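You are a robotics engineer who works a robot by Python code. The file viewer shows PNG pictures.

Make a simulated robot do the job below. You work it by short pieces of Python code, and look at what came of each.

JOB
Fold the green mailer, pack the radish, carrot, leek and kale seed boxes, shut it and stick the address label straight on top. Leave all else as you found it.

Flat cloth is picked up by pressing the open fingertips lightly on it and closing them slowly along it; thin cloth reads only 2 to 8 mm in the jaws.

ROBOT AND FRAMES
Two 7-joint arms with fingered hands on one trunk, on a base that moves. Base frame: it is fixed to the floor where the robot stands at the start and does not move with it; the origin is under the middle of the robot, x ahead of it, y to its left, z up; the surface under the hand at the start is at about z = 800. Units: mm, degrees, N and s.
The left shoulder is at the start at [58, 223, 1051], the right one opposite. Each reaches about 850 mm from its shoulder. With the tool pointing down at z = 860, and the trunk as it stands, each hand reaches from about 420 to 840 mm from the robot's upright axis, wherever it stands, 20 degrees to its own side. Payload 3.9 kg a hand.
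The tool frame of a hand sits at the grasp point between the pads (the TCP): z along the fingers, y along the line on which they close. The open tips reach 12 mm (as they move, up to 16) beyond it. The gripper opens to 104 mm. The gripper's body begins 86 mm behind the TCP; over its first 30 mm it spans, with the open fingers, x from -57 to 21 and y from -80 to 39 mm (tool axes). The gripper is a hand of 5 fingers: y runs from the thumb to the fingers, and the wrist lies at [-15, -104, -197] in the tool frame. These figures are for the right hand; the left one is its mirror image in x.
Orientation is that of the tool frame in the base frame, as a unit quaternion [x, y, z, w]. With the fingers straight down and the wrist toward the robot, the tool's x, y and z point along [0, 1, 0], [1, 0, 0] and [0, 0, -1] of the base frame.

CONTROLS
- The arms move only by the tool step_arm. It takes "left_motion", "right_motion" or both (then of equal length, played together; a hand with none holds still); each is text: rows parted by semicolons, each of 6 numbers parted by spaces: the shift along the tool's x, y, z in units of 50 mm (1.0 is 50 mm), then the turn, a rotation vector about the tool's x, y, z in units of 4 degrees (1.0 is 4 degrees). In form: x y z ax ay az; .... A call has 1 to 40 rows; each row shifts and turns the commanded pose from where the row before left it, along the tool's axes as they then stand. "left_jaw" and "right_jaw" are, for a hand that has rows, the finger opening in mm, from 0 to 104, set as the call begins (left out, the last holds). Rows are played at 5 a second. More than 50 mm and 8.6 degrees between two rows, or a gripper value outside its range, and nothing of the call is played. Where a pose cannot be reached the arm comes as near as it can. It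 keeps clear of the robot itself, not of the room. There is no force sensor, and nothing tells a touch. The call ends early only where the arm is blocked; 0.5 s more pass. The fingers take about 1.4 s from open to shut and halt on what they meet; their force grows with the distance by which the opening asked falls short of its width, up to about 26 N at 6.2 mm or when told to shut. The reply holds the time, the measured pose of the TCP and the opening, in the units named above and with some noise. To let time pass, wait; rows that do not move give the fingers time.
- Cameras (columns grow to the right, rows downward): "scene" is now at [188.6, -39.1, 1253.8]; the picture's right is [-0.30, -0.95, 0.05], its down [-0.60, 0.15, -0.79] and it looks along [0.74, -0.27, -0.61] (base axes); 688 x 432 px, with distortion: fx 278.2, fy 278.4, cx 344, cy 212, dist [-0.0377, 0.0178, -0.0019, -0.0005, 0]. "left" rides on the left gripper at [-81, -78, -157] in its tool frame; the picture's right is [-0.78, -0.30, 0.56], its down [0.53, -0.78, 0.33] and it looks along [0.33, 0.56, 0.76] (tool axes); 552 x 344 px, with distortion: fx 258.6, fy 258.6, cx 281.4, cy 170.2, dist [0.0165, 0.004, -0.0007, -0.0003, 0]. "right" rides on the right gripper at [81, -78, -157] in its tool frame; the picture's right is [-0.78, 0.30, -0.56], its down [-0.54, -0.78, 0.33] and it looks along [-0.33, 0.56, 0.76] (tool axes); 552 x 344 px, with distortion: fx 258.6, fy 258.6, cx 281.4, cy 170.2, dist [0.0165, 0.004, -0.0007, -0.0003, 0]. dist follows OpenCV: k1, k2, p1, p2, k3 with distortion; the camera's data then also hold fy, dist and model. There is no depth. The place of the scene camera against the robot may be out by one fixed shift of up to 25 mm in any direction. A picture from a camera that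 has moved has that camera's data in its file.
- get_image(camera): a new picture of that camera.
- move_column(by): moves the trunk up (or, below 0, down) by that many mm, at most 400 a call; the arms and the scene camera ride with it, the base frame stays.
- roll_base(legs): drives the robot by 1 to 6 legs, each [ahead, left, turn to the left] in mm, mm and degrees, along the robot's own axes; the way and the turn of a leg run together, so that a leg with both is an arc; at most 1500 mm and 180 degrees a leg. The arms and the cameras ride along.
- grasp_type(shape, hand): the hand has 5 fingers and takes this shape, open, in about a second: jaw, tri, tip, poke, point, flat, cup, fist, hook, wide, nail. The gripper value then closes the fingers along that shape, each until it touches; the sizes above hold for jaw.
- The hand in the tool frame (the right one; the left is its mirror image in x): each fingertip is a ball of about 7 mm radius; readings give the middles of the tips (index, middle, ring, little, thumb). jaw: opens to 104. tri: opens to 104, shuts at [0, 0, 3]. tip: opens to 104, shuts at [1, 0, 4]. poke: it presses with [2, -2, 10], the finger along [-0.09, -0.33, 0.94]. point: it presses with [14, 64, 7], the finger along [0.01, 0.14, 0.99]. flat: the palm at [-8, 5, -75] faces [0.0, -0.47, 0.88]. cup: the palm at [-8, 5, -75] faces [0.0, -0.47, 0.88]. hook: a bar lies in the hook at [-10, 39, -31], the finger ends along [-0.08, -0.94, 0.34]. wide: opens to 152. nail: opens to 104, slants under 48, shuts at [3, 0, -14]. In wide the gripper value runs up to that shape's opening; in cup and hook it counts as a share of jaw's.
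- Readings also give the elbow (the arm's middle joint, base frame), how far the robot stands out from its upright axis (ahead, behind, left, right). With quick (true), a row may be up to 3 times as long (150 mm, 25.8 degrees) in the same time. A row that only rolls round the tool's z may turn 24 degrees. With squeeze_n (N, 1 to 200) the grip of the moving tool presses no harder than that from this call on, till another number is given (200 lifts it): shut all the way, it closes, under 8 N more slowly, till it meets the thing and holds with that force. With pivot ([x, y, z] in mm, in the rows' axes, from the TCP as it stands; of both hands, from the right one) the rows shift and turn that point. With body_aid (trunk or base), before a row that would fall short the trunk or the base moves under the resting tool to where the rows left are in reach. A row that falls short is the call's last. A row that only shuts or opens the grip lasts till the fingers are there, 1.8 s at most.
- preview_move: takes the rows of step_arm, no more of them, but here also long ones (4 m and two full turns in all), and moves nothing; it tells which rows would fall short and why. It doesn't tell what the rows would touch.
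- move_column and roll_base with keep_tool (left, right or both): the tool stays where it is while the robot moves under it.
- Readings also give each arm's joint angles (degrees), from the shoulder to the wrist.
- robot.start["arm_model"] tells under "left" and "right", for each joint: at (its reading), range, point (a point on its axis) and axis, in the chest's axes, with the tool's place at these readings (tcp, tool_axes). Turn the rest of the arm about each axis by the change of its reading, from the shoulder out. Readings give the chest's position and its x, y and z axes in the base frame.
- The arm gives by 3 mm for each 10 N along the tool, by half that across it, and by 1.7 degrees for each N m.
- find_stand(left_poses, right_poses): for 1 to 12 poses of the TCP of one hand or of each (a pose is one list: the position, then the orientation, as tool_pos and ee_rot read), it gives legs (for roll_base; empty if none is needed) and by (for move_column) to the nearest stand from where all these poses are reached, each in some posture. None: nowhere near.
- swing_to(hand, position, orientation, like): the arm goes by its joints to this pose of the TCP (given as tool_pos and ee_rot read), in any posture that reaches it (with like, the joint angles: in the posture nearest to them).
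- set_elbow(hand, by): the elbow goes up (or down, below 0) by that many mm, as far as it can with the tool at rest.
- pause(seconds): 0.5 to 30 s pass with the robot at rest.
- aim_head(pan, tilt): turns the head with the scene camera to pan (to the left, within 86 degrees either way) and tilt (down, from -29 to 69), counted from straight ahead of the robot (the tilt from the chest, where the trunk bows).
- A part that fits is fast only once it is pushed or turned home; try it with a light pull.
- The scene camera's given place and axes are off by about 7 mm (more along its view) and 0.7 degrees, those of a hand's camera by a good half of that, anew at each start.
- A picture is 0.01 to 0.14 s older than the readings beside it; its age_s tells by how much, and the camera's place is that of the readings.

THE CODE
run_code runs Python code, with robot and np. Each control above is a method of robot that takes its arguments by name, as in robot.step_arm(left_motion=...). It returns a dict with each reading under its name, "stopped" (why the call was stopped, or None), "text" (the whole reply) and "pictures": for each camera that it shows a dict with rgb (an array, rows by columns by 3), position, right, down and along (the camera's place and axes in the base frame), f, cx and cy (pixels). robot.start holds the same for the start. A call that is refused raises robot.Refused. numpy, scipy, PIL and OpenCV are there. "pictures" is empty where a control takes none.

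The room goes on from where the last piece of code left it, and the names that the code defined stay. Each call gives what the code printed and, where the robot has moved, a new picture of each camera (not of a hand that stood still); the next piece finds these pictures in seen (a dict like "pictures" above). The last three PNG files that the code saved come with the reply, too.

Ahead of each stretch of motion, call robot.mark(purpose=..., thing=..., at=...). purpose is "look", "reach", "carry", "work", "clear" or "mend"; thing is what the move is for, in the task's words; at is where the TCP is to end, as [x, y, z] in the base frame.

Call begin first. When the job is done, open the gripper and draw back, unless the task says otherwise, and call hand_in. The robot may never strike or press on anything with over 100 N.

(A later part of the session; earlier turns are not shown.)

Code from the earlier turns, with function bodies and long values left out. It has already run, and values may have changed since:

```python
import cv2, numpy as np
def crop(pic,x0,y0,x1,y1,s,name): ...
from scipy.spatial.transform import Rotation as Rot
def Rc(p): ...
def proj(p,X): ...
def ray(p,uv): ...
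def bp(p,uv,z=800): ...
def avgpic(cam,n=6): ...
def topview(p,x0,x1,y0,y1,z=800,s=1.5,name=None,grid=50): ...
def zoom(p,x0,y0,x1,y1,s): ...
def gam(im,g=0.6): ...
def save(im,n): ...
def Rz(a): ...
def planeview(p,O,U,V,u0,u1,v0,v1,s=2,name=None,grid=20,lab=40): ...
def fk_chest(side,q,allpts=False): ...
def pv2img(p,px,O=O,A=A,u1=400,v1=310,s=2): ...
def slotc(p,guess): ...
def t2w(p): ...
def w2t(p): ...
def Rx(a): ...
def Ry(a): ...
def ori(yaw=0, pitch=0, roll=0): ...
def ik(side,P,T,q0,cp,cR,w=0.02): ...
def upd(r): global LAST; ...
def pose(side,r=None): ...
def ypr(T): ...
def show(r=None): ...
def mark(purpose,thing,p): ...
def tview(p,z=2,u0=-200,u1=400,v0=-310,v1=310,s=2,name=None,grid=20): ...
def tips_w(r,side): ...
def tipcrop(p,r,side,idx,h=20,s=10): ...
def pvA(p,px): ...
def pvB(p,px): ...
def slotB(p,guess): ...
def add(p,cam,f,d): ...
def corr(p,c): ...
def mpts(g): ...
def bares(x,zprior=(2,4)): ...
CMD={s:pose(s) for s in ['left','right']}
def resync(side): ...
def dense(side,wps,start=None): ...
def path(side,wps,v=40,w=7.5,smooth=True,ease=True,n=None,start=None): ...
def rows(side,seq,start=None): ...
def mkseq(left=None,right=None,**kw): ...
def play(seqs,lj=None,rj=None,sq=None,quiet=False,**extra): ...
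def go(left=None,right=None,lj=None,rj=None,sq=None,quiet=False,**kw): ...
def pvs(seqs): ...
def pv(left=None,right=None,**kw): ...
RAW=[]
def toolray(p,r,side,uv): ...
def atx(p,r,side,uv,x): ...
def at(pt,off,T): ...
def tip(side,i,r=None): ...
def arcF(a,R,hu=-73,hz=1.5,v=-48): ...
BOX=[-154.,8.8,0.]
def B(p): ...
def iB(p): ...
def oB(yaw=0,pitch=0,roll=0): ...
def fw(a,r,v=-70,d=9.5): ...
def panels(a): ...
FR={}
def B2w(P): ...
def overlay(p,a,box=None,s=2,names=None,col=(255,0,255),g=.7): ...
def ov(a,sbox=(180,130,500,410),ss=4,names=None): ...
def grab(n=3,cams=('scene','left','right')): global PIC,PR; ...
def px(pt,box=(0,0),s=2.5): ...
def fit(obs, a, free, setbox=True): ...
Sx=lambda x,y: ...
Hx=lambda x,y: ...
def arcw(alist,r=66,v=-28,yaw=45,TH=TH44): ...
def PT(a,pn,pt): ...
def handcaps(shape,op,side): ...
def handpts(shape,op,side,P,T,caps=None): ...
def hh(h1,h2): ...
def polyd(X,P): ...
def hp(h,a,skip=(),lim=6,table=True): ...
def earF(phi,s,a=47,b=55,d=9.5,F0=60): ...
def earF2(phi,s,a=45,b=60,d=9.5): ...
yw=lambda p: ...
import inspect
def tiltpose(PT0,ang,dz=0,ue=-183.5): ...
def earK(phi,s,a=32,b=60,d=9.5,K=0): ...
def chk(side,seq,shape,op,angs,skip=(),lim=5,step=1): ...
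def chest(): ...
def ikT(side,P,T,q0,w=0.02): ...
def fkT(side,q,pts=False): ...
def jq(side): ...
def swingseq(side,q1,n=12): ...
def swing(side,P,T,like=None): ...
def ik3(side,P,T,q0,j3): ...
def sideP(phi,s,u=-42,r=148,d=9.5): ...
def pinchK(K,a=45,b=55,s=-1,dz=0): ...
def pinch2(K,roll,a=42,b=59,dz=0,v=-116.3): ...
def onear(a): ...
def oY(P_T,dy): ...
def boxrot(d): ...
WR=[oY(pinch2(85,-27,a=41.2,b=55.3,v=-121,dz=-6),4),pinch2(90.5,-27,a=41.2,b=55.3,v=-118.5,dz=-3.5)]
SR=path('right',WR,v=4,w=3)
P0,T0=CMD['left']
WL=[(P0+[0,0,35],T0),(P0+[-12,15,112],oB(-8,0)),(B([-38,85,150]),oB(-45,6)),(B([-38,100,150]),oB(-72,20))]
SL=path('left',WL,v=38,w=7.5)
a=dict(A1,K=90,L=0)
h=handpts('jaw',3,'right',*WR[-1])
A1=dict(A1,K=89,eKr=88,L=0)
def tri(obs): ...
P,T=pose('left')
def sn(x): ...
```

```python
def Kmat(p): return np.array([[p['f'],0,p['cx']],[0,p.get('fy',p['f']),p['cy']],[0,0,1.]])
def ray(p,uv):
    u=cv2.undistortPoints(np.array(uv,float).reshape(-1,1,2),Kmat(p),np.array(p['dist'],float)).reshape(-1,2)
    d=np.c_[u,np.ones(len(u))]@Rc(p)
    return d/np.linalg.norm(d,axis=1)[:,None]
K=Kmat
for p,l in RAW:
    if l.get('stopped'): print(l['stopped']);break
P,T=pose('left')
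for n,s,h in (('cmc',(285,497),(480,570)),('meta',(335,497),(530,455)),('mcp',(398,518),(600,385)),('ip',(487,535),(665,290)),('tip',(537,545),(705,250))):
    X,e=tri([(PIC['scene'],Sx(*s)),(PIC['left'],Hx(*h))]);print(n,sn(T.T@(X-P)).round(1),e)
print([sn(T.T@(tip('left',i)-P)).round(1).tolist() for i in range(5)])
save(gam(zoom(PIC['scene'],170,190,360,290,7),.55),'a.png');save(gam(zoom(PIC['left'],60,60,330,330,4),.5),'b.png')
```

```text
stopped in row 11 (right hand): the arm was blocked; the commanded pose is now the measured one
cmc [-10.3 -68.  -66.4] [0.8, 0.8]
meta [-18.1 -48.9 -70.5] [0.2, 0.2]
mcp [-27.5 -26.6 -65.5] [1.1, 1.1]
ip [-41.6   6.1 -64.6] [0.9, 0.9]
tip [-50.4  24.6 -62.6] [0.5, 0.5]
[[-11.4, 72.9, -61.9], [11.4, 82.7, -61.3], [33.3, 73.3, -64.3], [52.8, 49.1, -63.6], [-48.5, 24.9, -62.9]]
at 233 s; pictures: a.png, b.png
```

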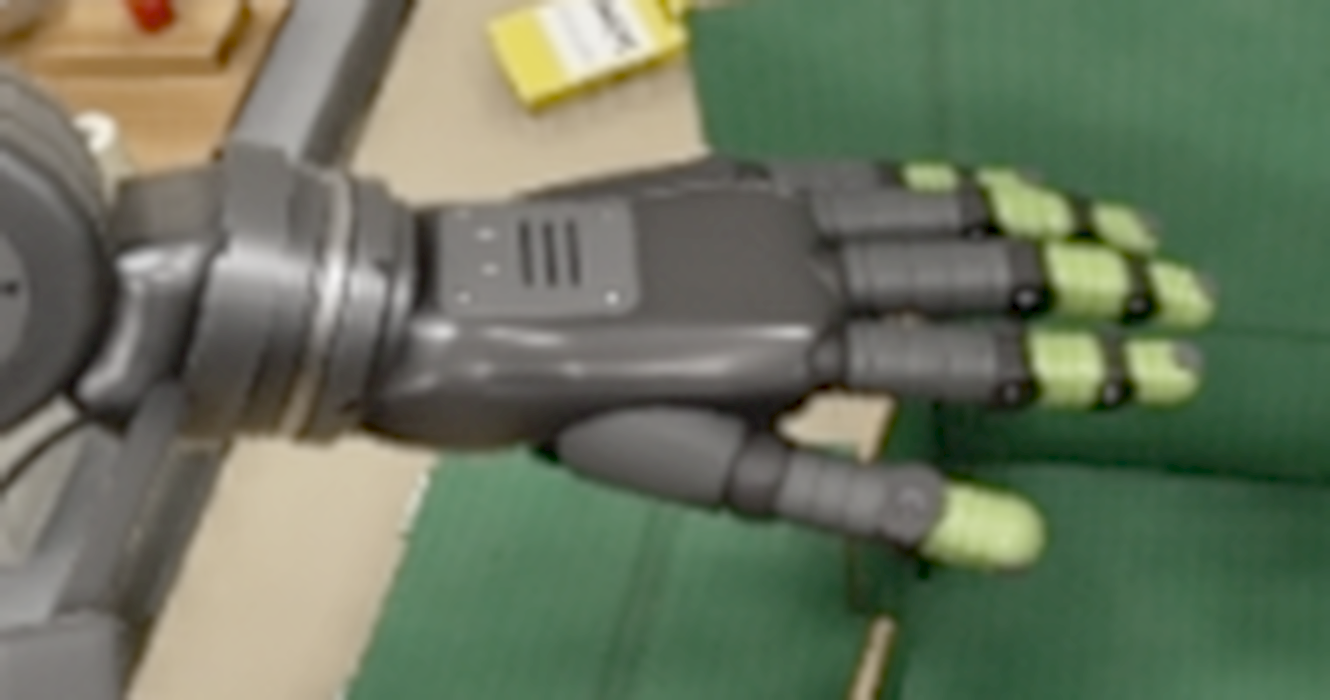

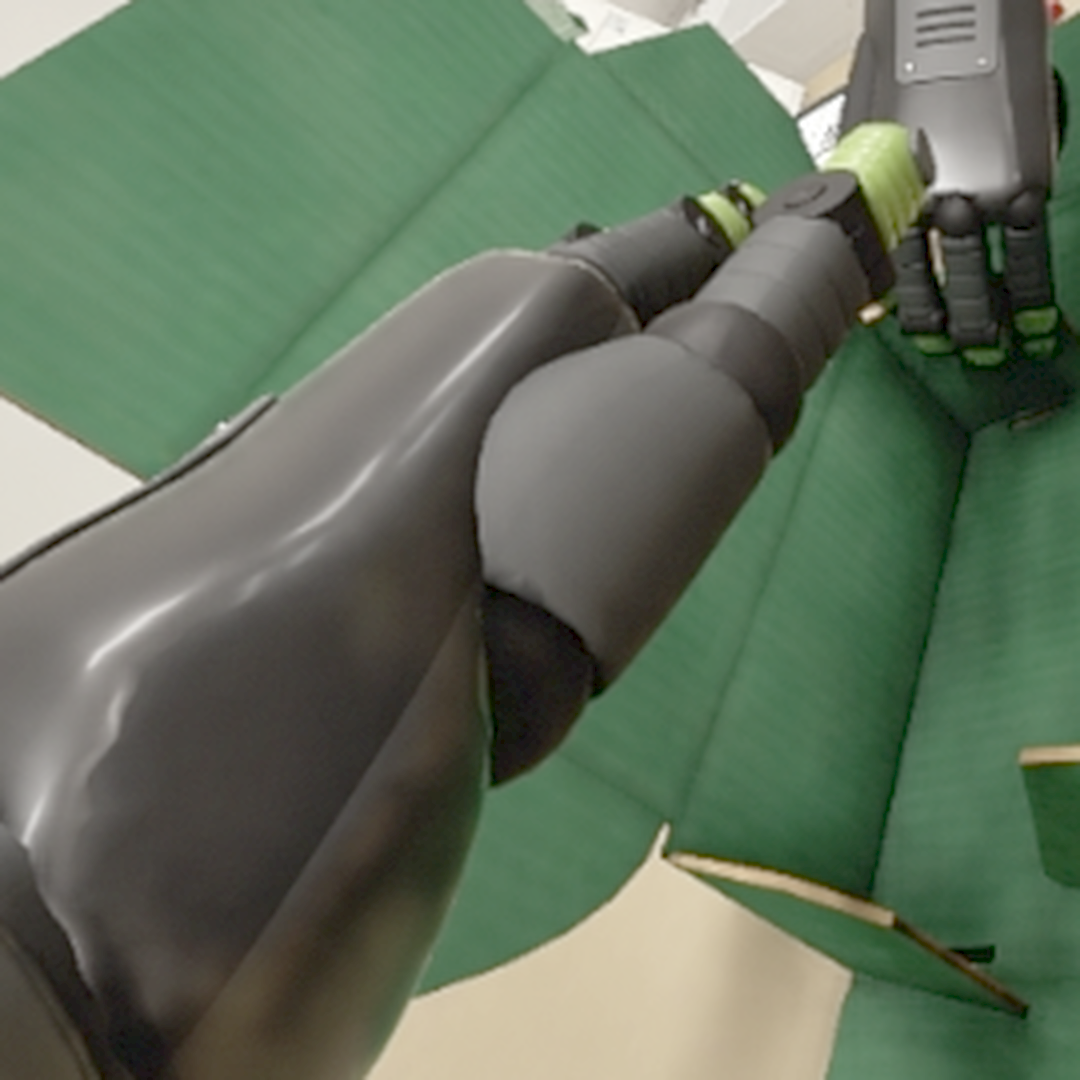

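```python
src=inspect.getsource(panels).replace("    add('base',F0,","    F0=child(F0,(0,g('rv') or -119.5),(1,0,0),g('roll'))\n    add('base',F0,");exec(src);PANELS_SRC=src
obs=[('scene','Il',(-70.6,285.5),Sx(135,701)),('scene','L',(306.5,107),Sx(491,201)),('scene','L',(306.5,-107),Sx(944,237)),('scene','fr',(276,-178),Sx(1068,298)),('scene','fl',(276,178),Sx(353,245)),('scene','F',(-157,-115.4),Sx(928,787)),('scene','F',(-157,115.4),Sx(432,752)),('scene','Sr',(-77.3,-200.5),Sx(1047,740)),
('left','base',(-40,111.5),Hx(911,743)),('left','F',(-157,115.4),Hx(1046,646)),('left','F',(-157,-115.4),Hx(981,221)),('left','eFl',(-139,187),Hx(789,624)),('left','eFl',(-152,163),Hx(865,618)),('left','eKl',(152,163),Hx(708,724)),('left','eKl',(154,116.5),Hx(567,686)),('left','eKl',(139,188),Hx(790,782)),('right','Sr',(-77.3,-200.5),Hx(153,649)),('right','base',(76.5,-118),Hx(662,620))]
A1=fit(obs,dict(A1,K=86,roll=3),['u','v','a','K','Sr','F','roll','eFl','eKl']);ov(A1);print(BOX,onear(A1))
def us(x,s,n): return np.array([x,.883*s-.469*n,.469*s+.883*n])
def flatcaps(side):
    C=[c for c in handcaps('jaw',104,'left') if c[0] in('wrist','flange','cam','brk','cable')]
    def cap(n,a,b,r): C.append((n,us(*a),us(*b),r))
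    cap('thM',(-10,-68,-66.5),(-27.5,-27,-66),11.5);cap('thP',(-27.5,-27,-65.5),(-41.6,6,-64.6),9.5);cap('thT',(-41.6,6,-64.6),(-48.5,25,-63),8)
    for x0,x1,s1 in ((0,0,-22),(15,16,-20),(28,30,-24),(36,42,-32)): cap('palm',(x0,-95,-80),(x1,s1,-80),12)
    for n,x0,s0,t in (('idx',-5,-12,(-11.4,73,-62)),('mid',11.4,-8,(11.4,82.7,-61.3)),('ring',27,-13,(33.3,73.3,-64.3)),('lit',42,-25,(52.8,49,-63.6))):
        m=((x0+t[0])/2,(s0+t[1])/2,-73);cap(n,(x0,s0,-78),m,9);cap(n+'T',m,t,7.5)
    if side=='right': C=[(n,a*[-1,1,1],b*[-1,1,1],r) for n,a,b,r in C]
    return C
```

```text
{'u': -117.3, 'v': -19.5, 'a': -3.1, 'K': 89.4, 'Sr': 34.5, 'F': 62.5, 'roll': 3.5, 'eFl': 96.4, 'eKl': 70.8} res [ -0.3   0.9  -1.    2.7  -0.8   1.7   0.1   0.6  -1.9   1.2   0.4  -0.6  -1.5   0.1   0.6  -0.1  -1.5  -0.1  -0.2  -1.   -1.4  -1.3   1.2   0.    0.7   0.4
 -30.8   0.7  -0.2   2.7 -37.9  -8.6  -0.1  -0.3  -1.9   1.8]
[-117.29928535189666, -19.500826580062803, -3.143933973344937] [41.  55.8  5.2]
at 233 s; pictures: a.png, b.png, c.png
```

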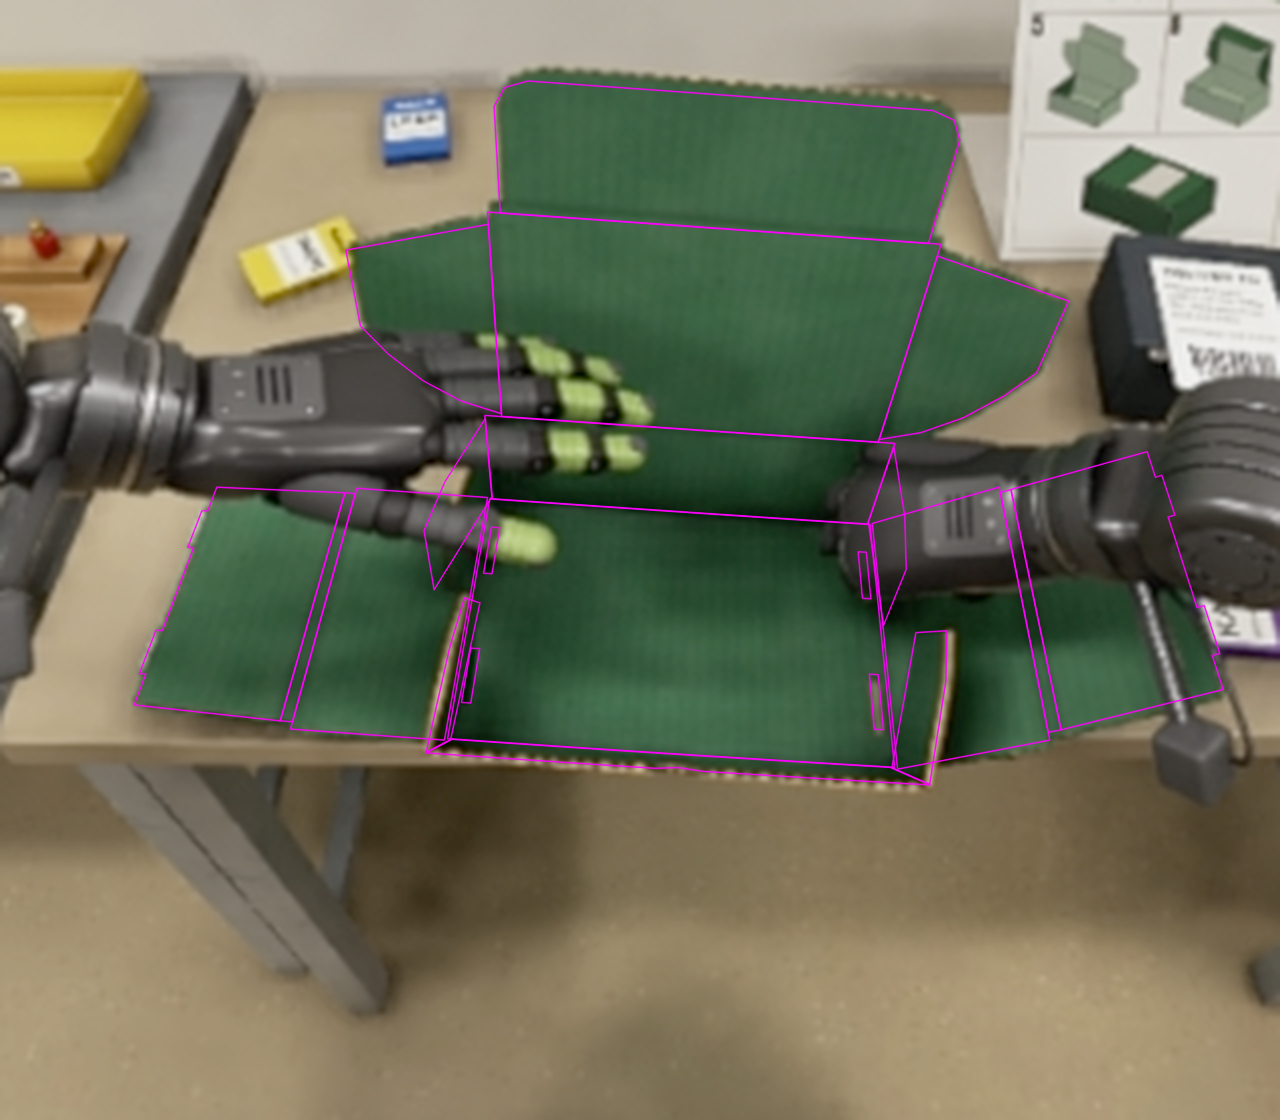

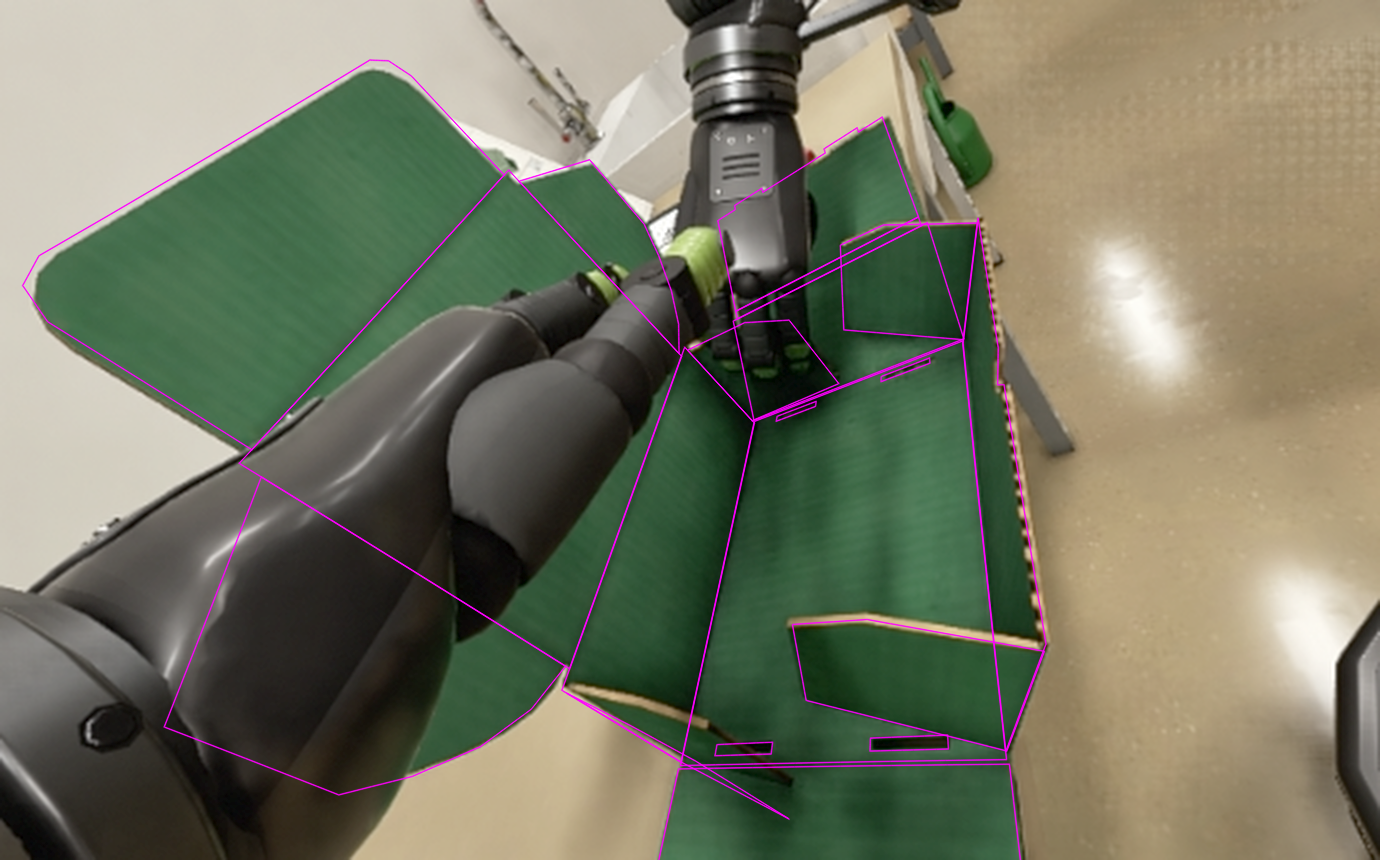

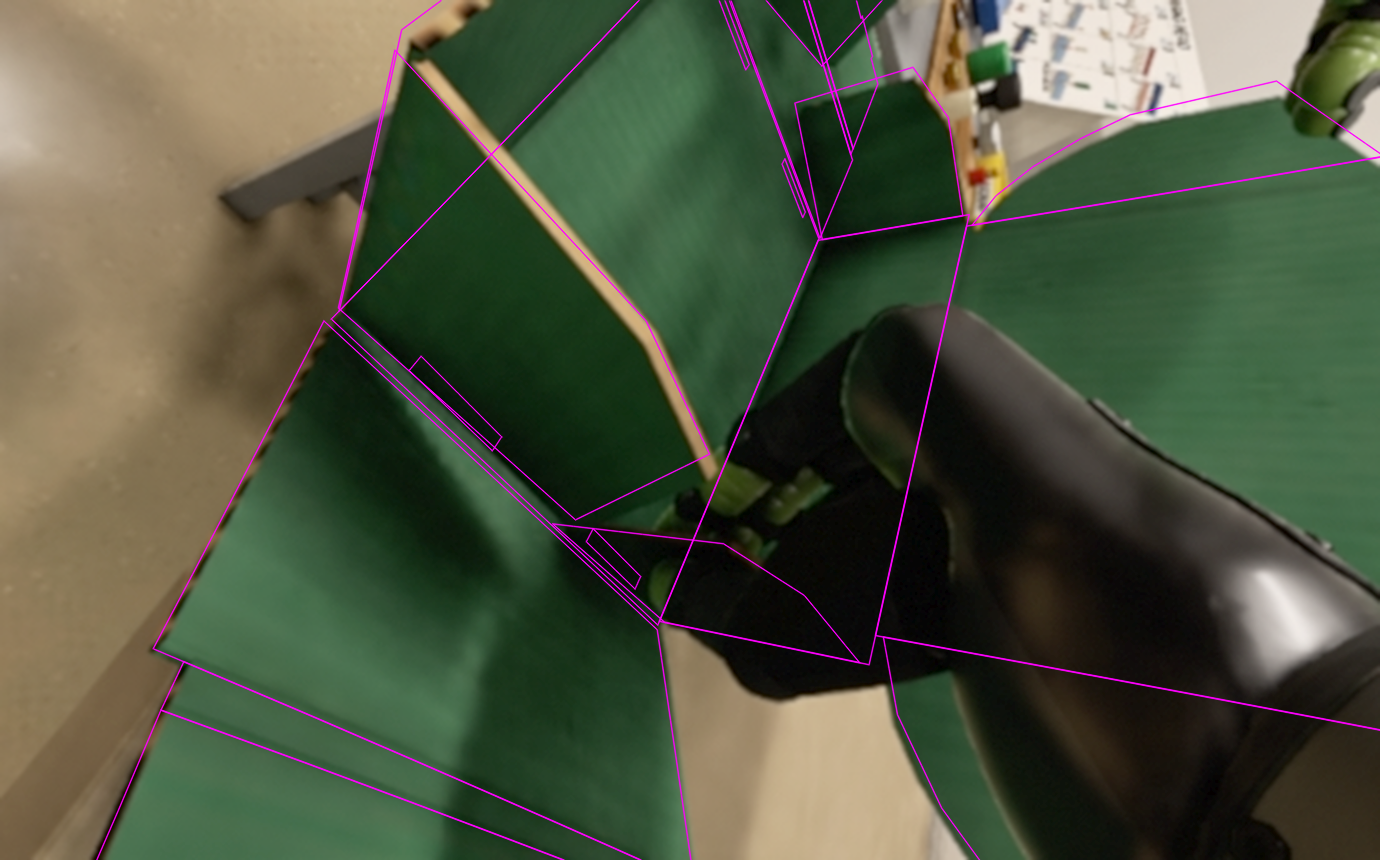

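```python
obs=[o for o in obs if not(o[1]=='eKl' and o[2][0]<153)]+[('left','eKl',(139,188),Hx(708,724)),('left','eKl',(79,187),Hx(790,782))]
A1=fit(obs,dict(A1,eKl=82),['u','v','a','K','Sr','F','roll','eFl','eKl','L'])
FC=flatcaps('left')
def flatpose(F,b=42,roll=0,dz=0,du=0,s=-30,yaw=-88,v=112,pitch=28):
    f=np.radians(F);r=76+11.3
    p=B([-76.5-r*np.cos(f)+b*np.sin(f)+du,v,1.5+r*np.sin(f)+b*np.cos(f)+dz])
    T=oB(yaw,pitch);ax=Rz(yaw+BOX[2])@[1,0,0];T=Rot.from_rotvec(ax*np.radians(roll)).as_matrix()@T
    return at(p,us(-26.3+(s+30)*-.42,s,-66),T)
for F,b,rl in ((62.5,42,0),(72,42,0),(80,41,0),(86,40,-3),(90,39,-8),(90,39,-10)):
    P,T=flatpose(F,b,rl);h=handpts('flat',0,'left',P,T,caps=FC);a=dict(A1,F=F,roll=0,K=89)
    print(F,rl,iB(P).round(),hp(h,a,lim=9),'palm edge',iB(P+T@us(42,-32,-80)).round(1))
print(ik3('left',P,T,jq('left'),-70))
```

```text
{'u': -116.4, 'v': -19.2, 'a': -3.3, 'K': 90.2, 'Sr': 34.1, 'F': 61.3, 'roll': 3.8, 'eFl': 95.6, 'eKl': 81.3, 'L': -2.9} res [-0.6 -0.4 -0.   0.5 -0.6  0.2  0.1 -0.3 -1.  -0.8  0.2 -0.  -1.7  0.1  0.4 -0.1 -3.3 -0.1 -0.1 -1.  -0.5 -1.1  0.2 -0.1  0.3  0.3 -1.   1.9 -0.1 -0.2 -1.5
  2.   0.  -0.4  1.4  0.7]
62.5 0 [-52.  83.  32.] {('thM', 'eFl'): -1, ('thP', 'eFl'): 1} palm edge [-11.4 116.4 112.3]
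72 0 [-36.  83.  32.] {('thM', 'eFl'): -1, ('thP', 'eFl'): 1} palm edge [  4.7 116.4 111.5]
80 0 [-24.  83.  29.] {('thM', 'eFl'): -1, ('thP', 'eFl'): 1} palm edge [ 16.9 116.4 108.6]
86 -3 [-19.  83.  24.] {('thM', 'eFl'): -1, ('thP', 'eFl'): 1} palm edge [ 26.1 116.4 101.8]
90 -8 [-20.  83.  20.] {('thM', 'eFl'): -1, ('thP', 'eFl'): 1, ('palm', 'eKl'): 3} palm edge [ 32.  116.4  93.2]
90 -10 [-22.  82.  19.] {('thM', 'eFl'): -1, ('thP', 'eFl'): 1, ('palm', 'eKl'): 0, ('lit', 'eKl'): 8} palm edge [ 32.1 116.4  90.7]
(array([ 48.53737392,  41.2868759 , -70.        ,  83.0748481 , 128.94953893, -53.67323912, -77.80756705]), np.float64(3.6584939210205317e-13))
at 233 s; pictures: none, as the robot has not moved
```

```python
S1=path('left',[flatpose(62,42,0,dz=60,v=108,yaw=-82,pitch=25),flatpose(62,42,0,dz=20,v=106)],v=30,w=6)
S2=path('left',[flatpose(62,42,0,dz=13,v=106.5),flatpose(63,42,0,dz=0,v=112),flatpose(70,42,0,dz=-1.5),flatpose(79,42,0,dz=-2.5)],v=8,w=4,start=S1[-1])
pvs({'left':S1+S2})
mark('reach','left ears of the green mailer',S1[-1][0]);play({'left':S1},quiet=True)
mark('work','front wall of the green mailer',S2[-1][0]);play({'left':S2})
grab(3);A1=dict(A1,F=78,roll=0);ov(A1);show()
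```

```text
13 rows: every row is in reach
left fingertips at the last pose, as now bent (base frame): [[481.0, -41.0, 890.0], [498.0, -59.0, 889.0], [521.0, -58.0, 893.0], [549.0, -41.0, 891.0], [462.0, 16.0, 890.0]]
left [-137.5   66.3   28.2] [-91.5  28.1   0.1] err [-1.4  1.4  1.5] [-0.1 -0.1 -0.1] w 0.0 q [48, 46, -70, 92, 127, -47, -83]
left [-137.5   66.3   28.2] [-91.5  28.1   0.1] flat 0.0 q [48, 46, -70, 92, 127, -47, -83] elb [-345.  440.  227.]
right [-104.  -136.5   45.9] [ 88.    0.1 -27.6] jaw 0.0 q [63, 56, -86, 115, 62, -34, -34] elb [-349. -489.  293.]
at 236 s; pictures: scene, left, a.png, b.png, c.png
```

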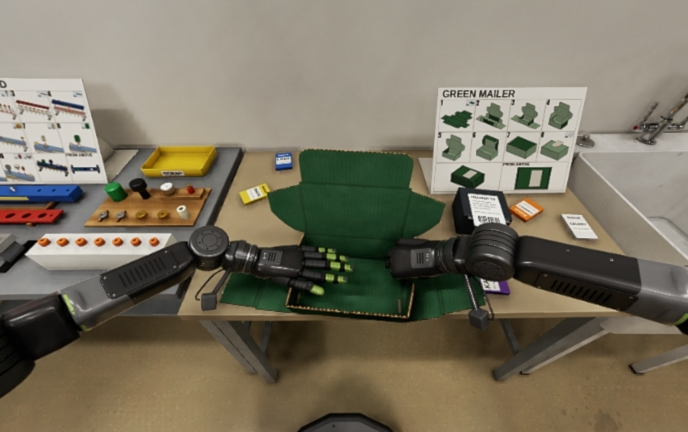

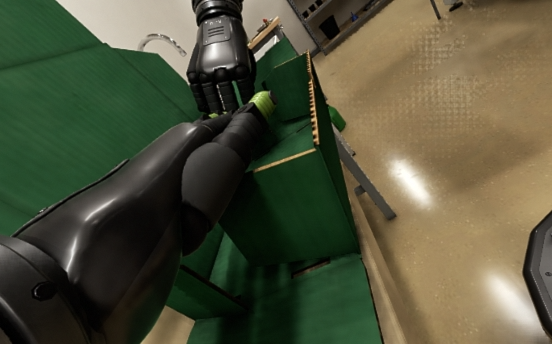

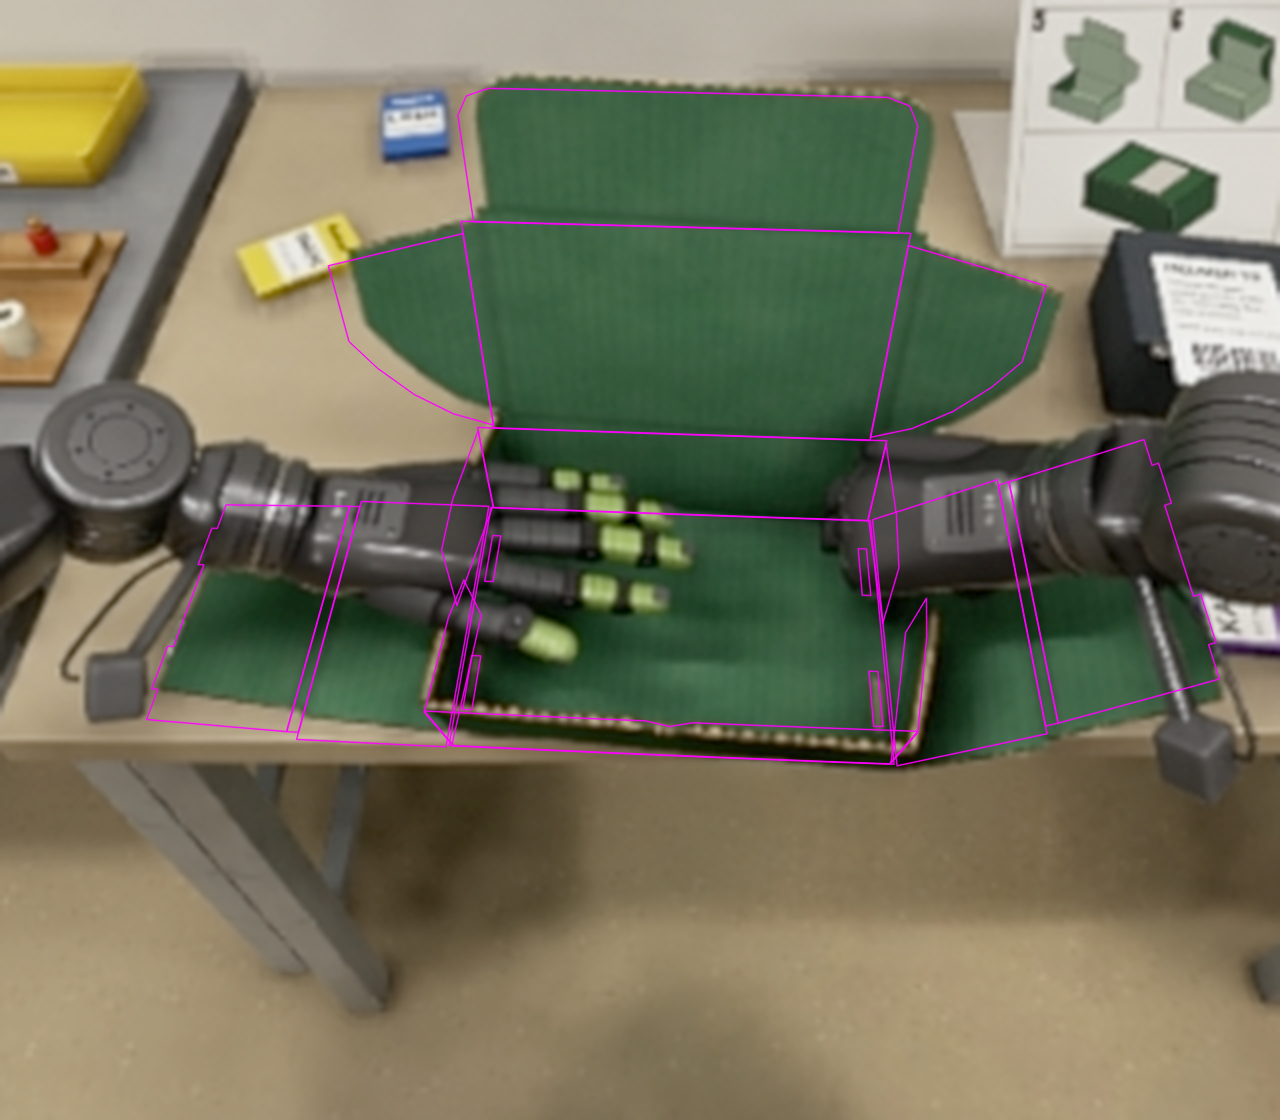

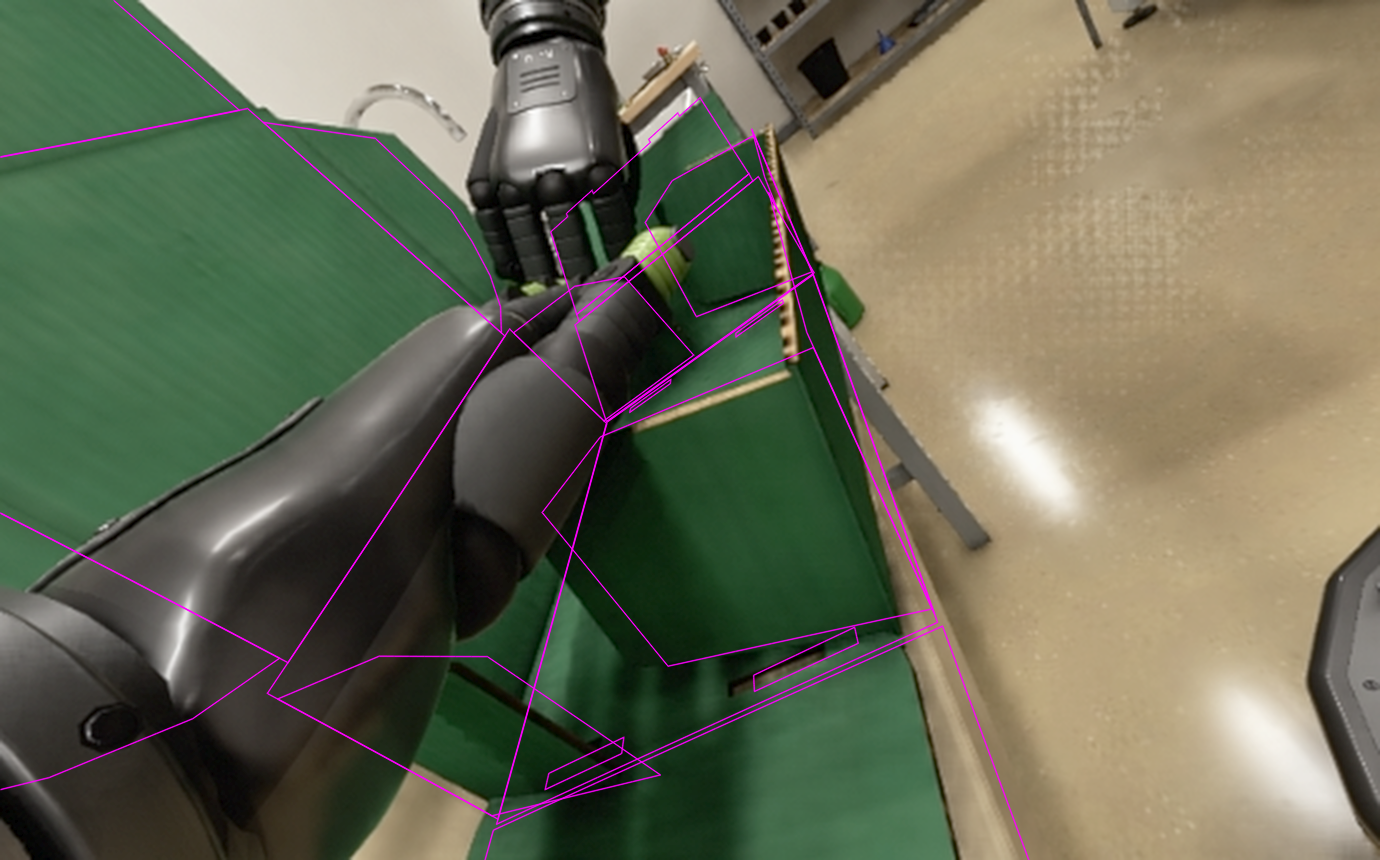

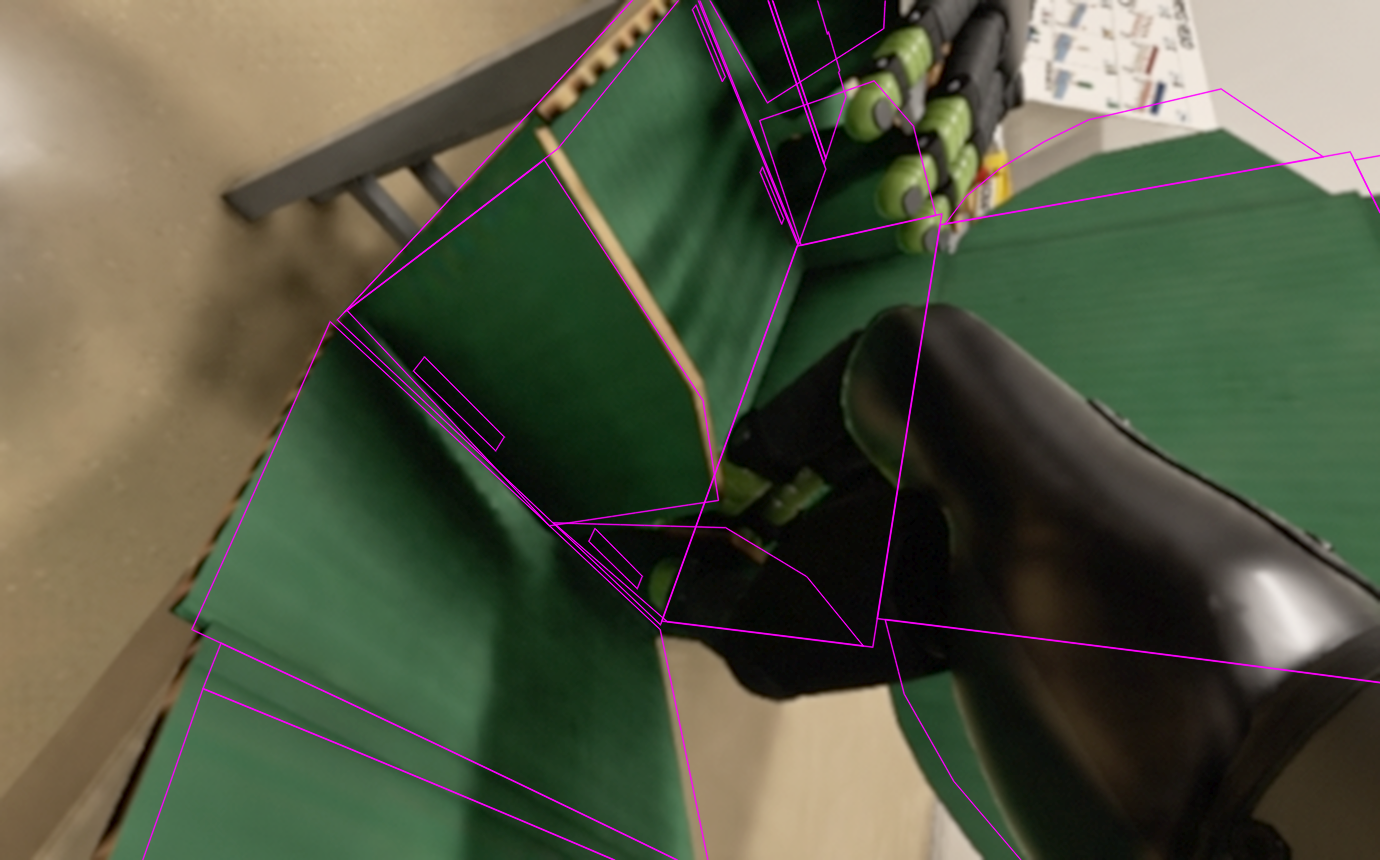

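```python
P,T=pose('left');print([sn(T.T@(tip('left',i)-P)).round(1).tolist() for i in range(5)])
obs=[('scene','L',(306.5,107),Sx(476,208)),('scene','L',(306.5,-107),Sx(926,234)),('scene','fr',(276,-178),Sx(1063,294)),('scene','F',(-157,-115.4),Sx(917,747)),('scene','F',(-157,115.4),Sx(428,706)),('scene','Sr',(-77.3,-200.5),Sx(1046,739)),('scene','Sl',(-77.3,200.5),Sx(310,717)),
('left','base',(-40,111.5),Hx(776,672)),('left','F',(-157,115.4),Hx(792,358)),('left','F',(-157,-115.4),Hx(770,128)),('left','base',(-76.5,118),Hx(900,636)),('left','eKl',(79,187),Hx(622,772)),('left','base',(76.5,118),Hx(492,802)),('left','eFl',(-79,187),Hx(640,664)),('right','Sr',(-77.3,-200.5),Hx(171,610)),('right','base',(76.5,-118),Hx(660,634))]
A1=fit(obs,A1,['u','v','a','K','Sr','F','roll','eFl','eKl','L']);ov(A1);print(BOX,onear(A1))
h=handpts('flat',0,'left',P,T,caps=FC);print(hp(h,A1,lim=9))
panels(A1);R_,t_=FR['eFl'];x=R_.T@(iB(P+T@us(-26.3,-30,-66))-t_);print('thumb on ear',-76.5-x[0],x[1]-116,x[2])
```

```text
[[-11.1, 73.4, -61.6], [11.2, 85.0, -66.2], [33.3, 74.8, -67.0], [53.5, 49.6, -63.8], [-40.3, 28.7, -68.7]]
{'u': -112.5, 'v': -24.2, 'a': -6.0, 'K': 86.8, 'Sr': 35.8, 'F': 74.4, 'roll': -0.4, 'eFl': 94.3, 'eKl': 79.8, 'L': 2.6} res [ 0.7  0.9 -0.2  0.2 -0.3 -1.   0.  -0.6 -0.4 -0.6  0.5  0.2 -1.  -0.1 -0.  -2.1  0.5  0.1 -2.7 -2.2  0.7  0.7  0.1  0.  -1.7  2.2 -0.4 -0.1 -0.  -0.1 -3.8
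  3.9]
[-112.45586840918403, -24.246523861865413, -5.979794924352372] [38.6 57.   7.6]
{('thM', 'eFl'): -1, ('thP', 'eFl'): 1}
thumb on ear 87.06722099129365 38.28774353339688 -1.6461565770158644
at 236 s; pictures: a.png, b.png, c.png
```

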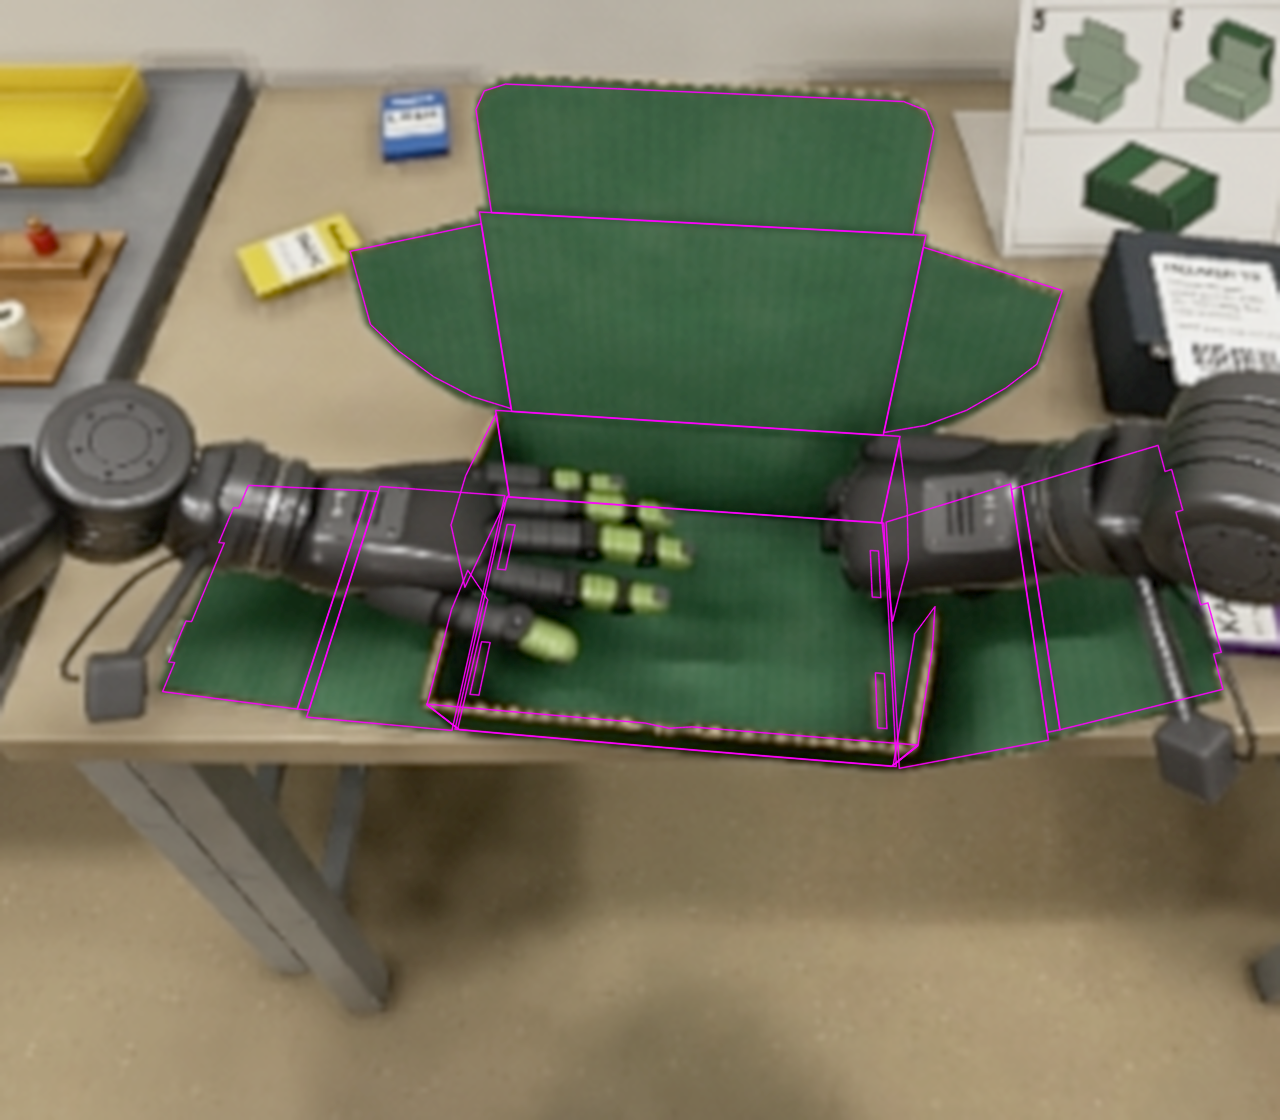

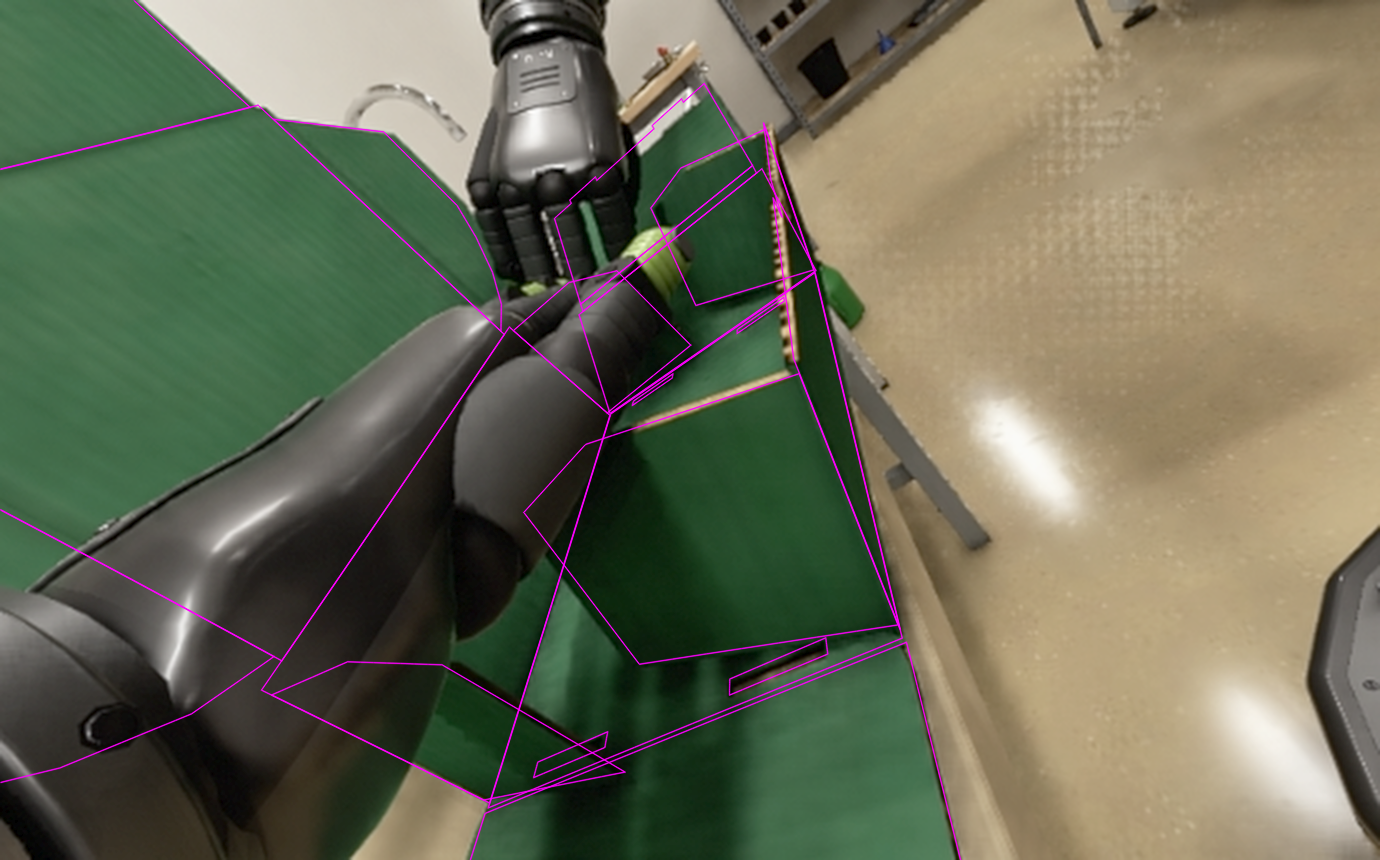

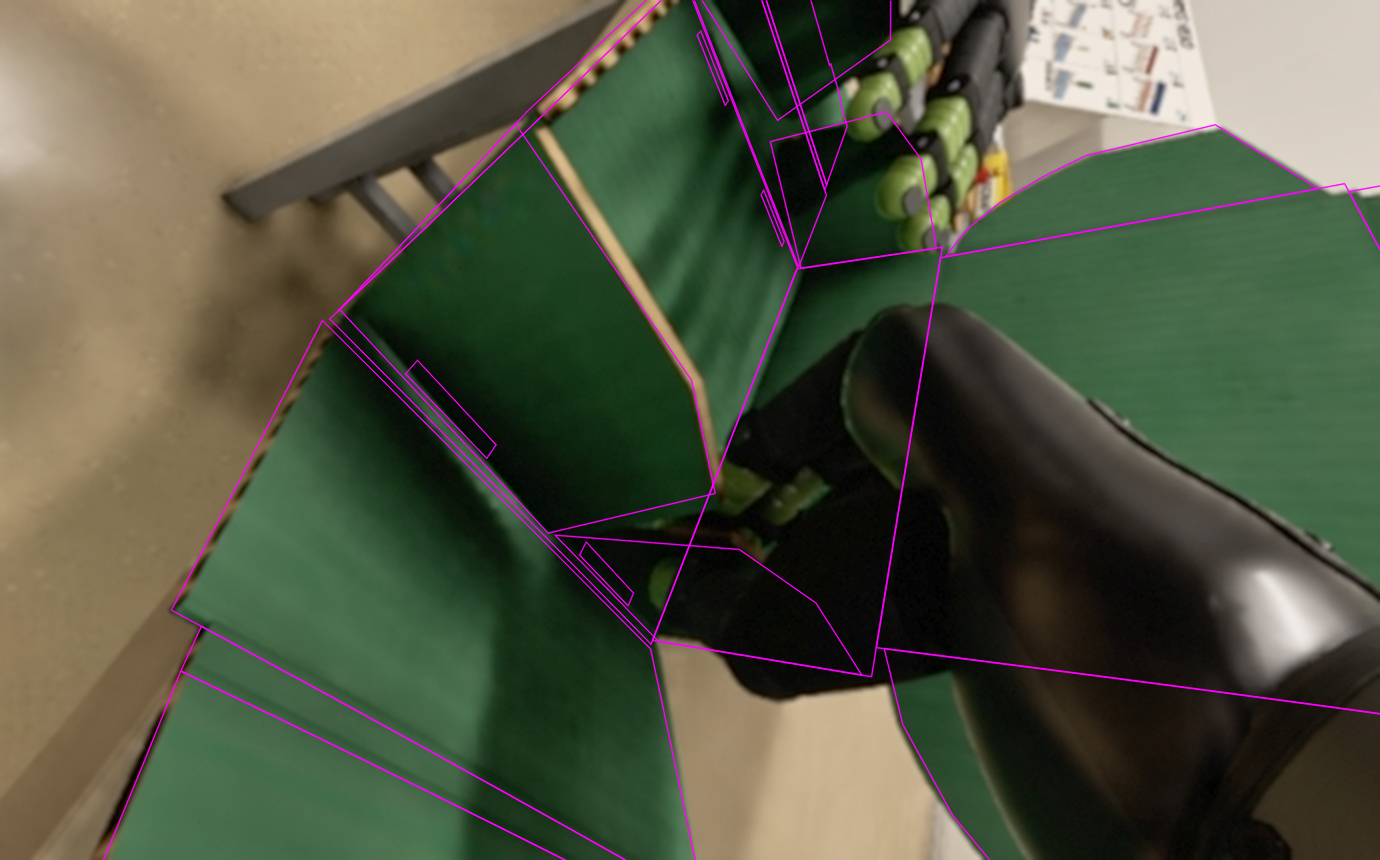

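```python
kw=dict(yaw=-86,v=113)
W=[flatpose(80,39,0,dz=-3.8,**kw),flatpose(86,39,-2.5,dz=-5,**kw),flatpose(90,39,-7.5,dz=-6,**kw)]
print(CMD['left'][0].round(1),[w[0].round(1) for w in W])
mark('work','front wall of the green mailer',W[-1][0]);go(W,v=5,w=2.5)
grab(3);A1=dict(A1,F=88,roll=0,K=88,L=0);ov(A1);show()
P,T=pose('left');print([sn(T.T@(tip('left',i)-P)).round(1).tolist() for i in range(5)])
```

```text
[-136.1   65.    26.7] [array([-128.4,   62.8,   24.5]), array([-121.8,   61.9,   19.2]), array([-121.6,   61.4,   14. ])]
left [-123.1   59.4   16.7] [-88.2  27.9  -8.4] err [-1.6 -2.   2.7] [-0.1 -0.1 -0.1] w 0.0 q [50, 40, -72, 81, 131, -53, -82]
left [-123.1   59.4   16.7] [-88.2  27.9  -8.4] flat 0.0 q [50, 40, -72, 81, 131, -53, -82] elb [-320.  418.  226.]
right [-104.  -136.4   45.8] [ 88.    0.1 -27.6] jaw 0.0 q [63, 55, -86, 114, 62, -34, -34] elb [-348. -488.  296.]
[[-10.8, 71.9, -62.2], [11.2, 85.0, -66.2], [33.3, 74.8, -67.0], [54.4, 49.4, -64.9], [-40.3, 28.7, -68.7]]
at 238 s; pictures: scene, left, a.png, b.png, c.png
```

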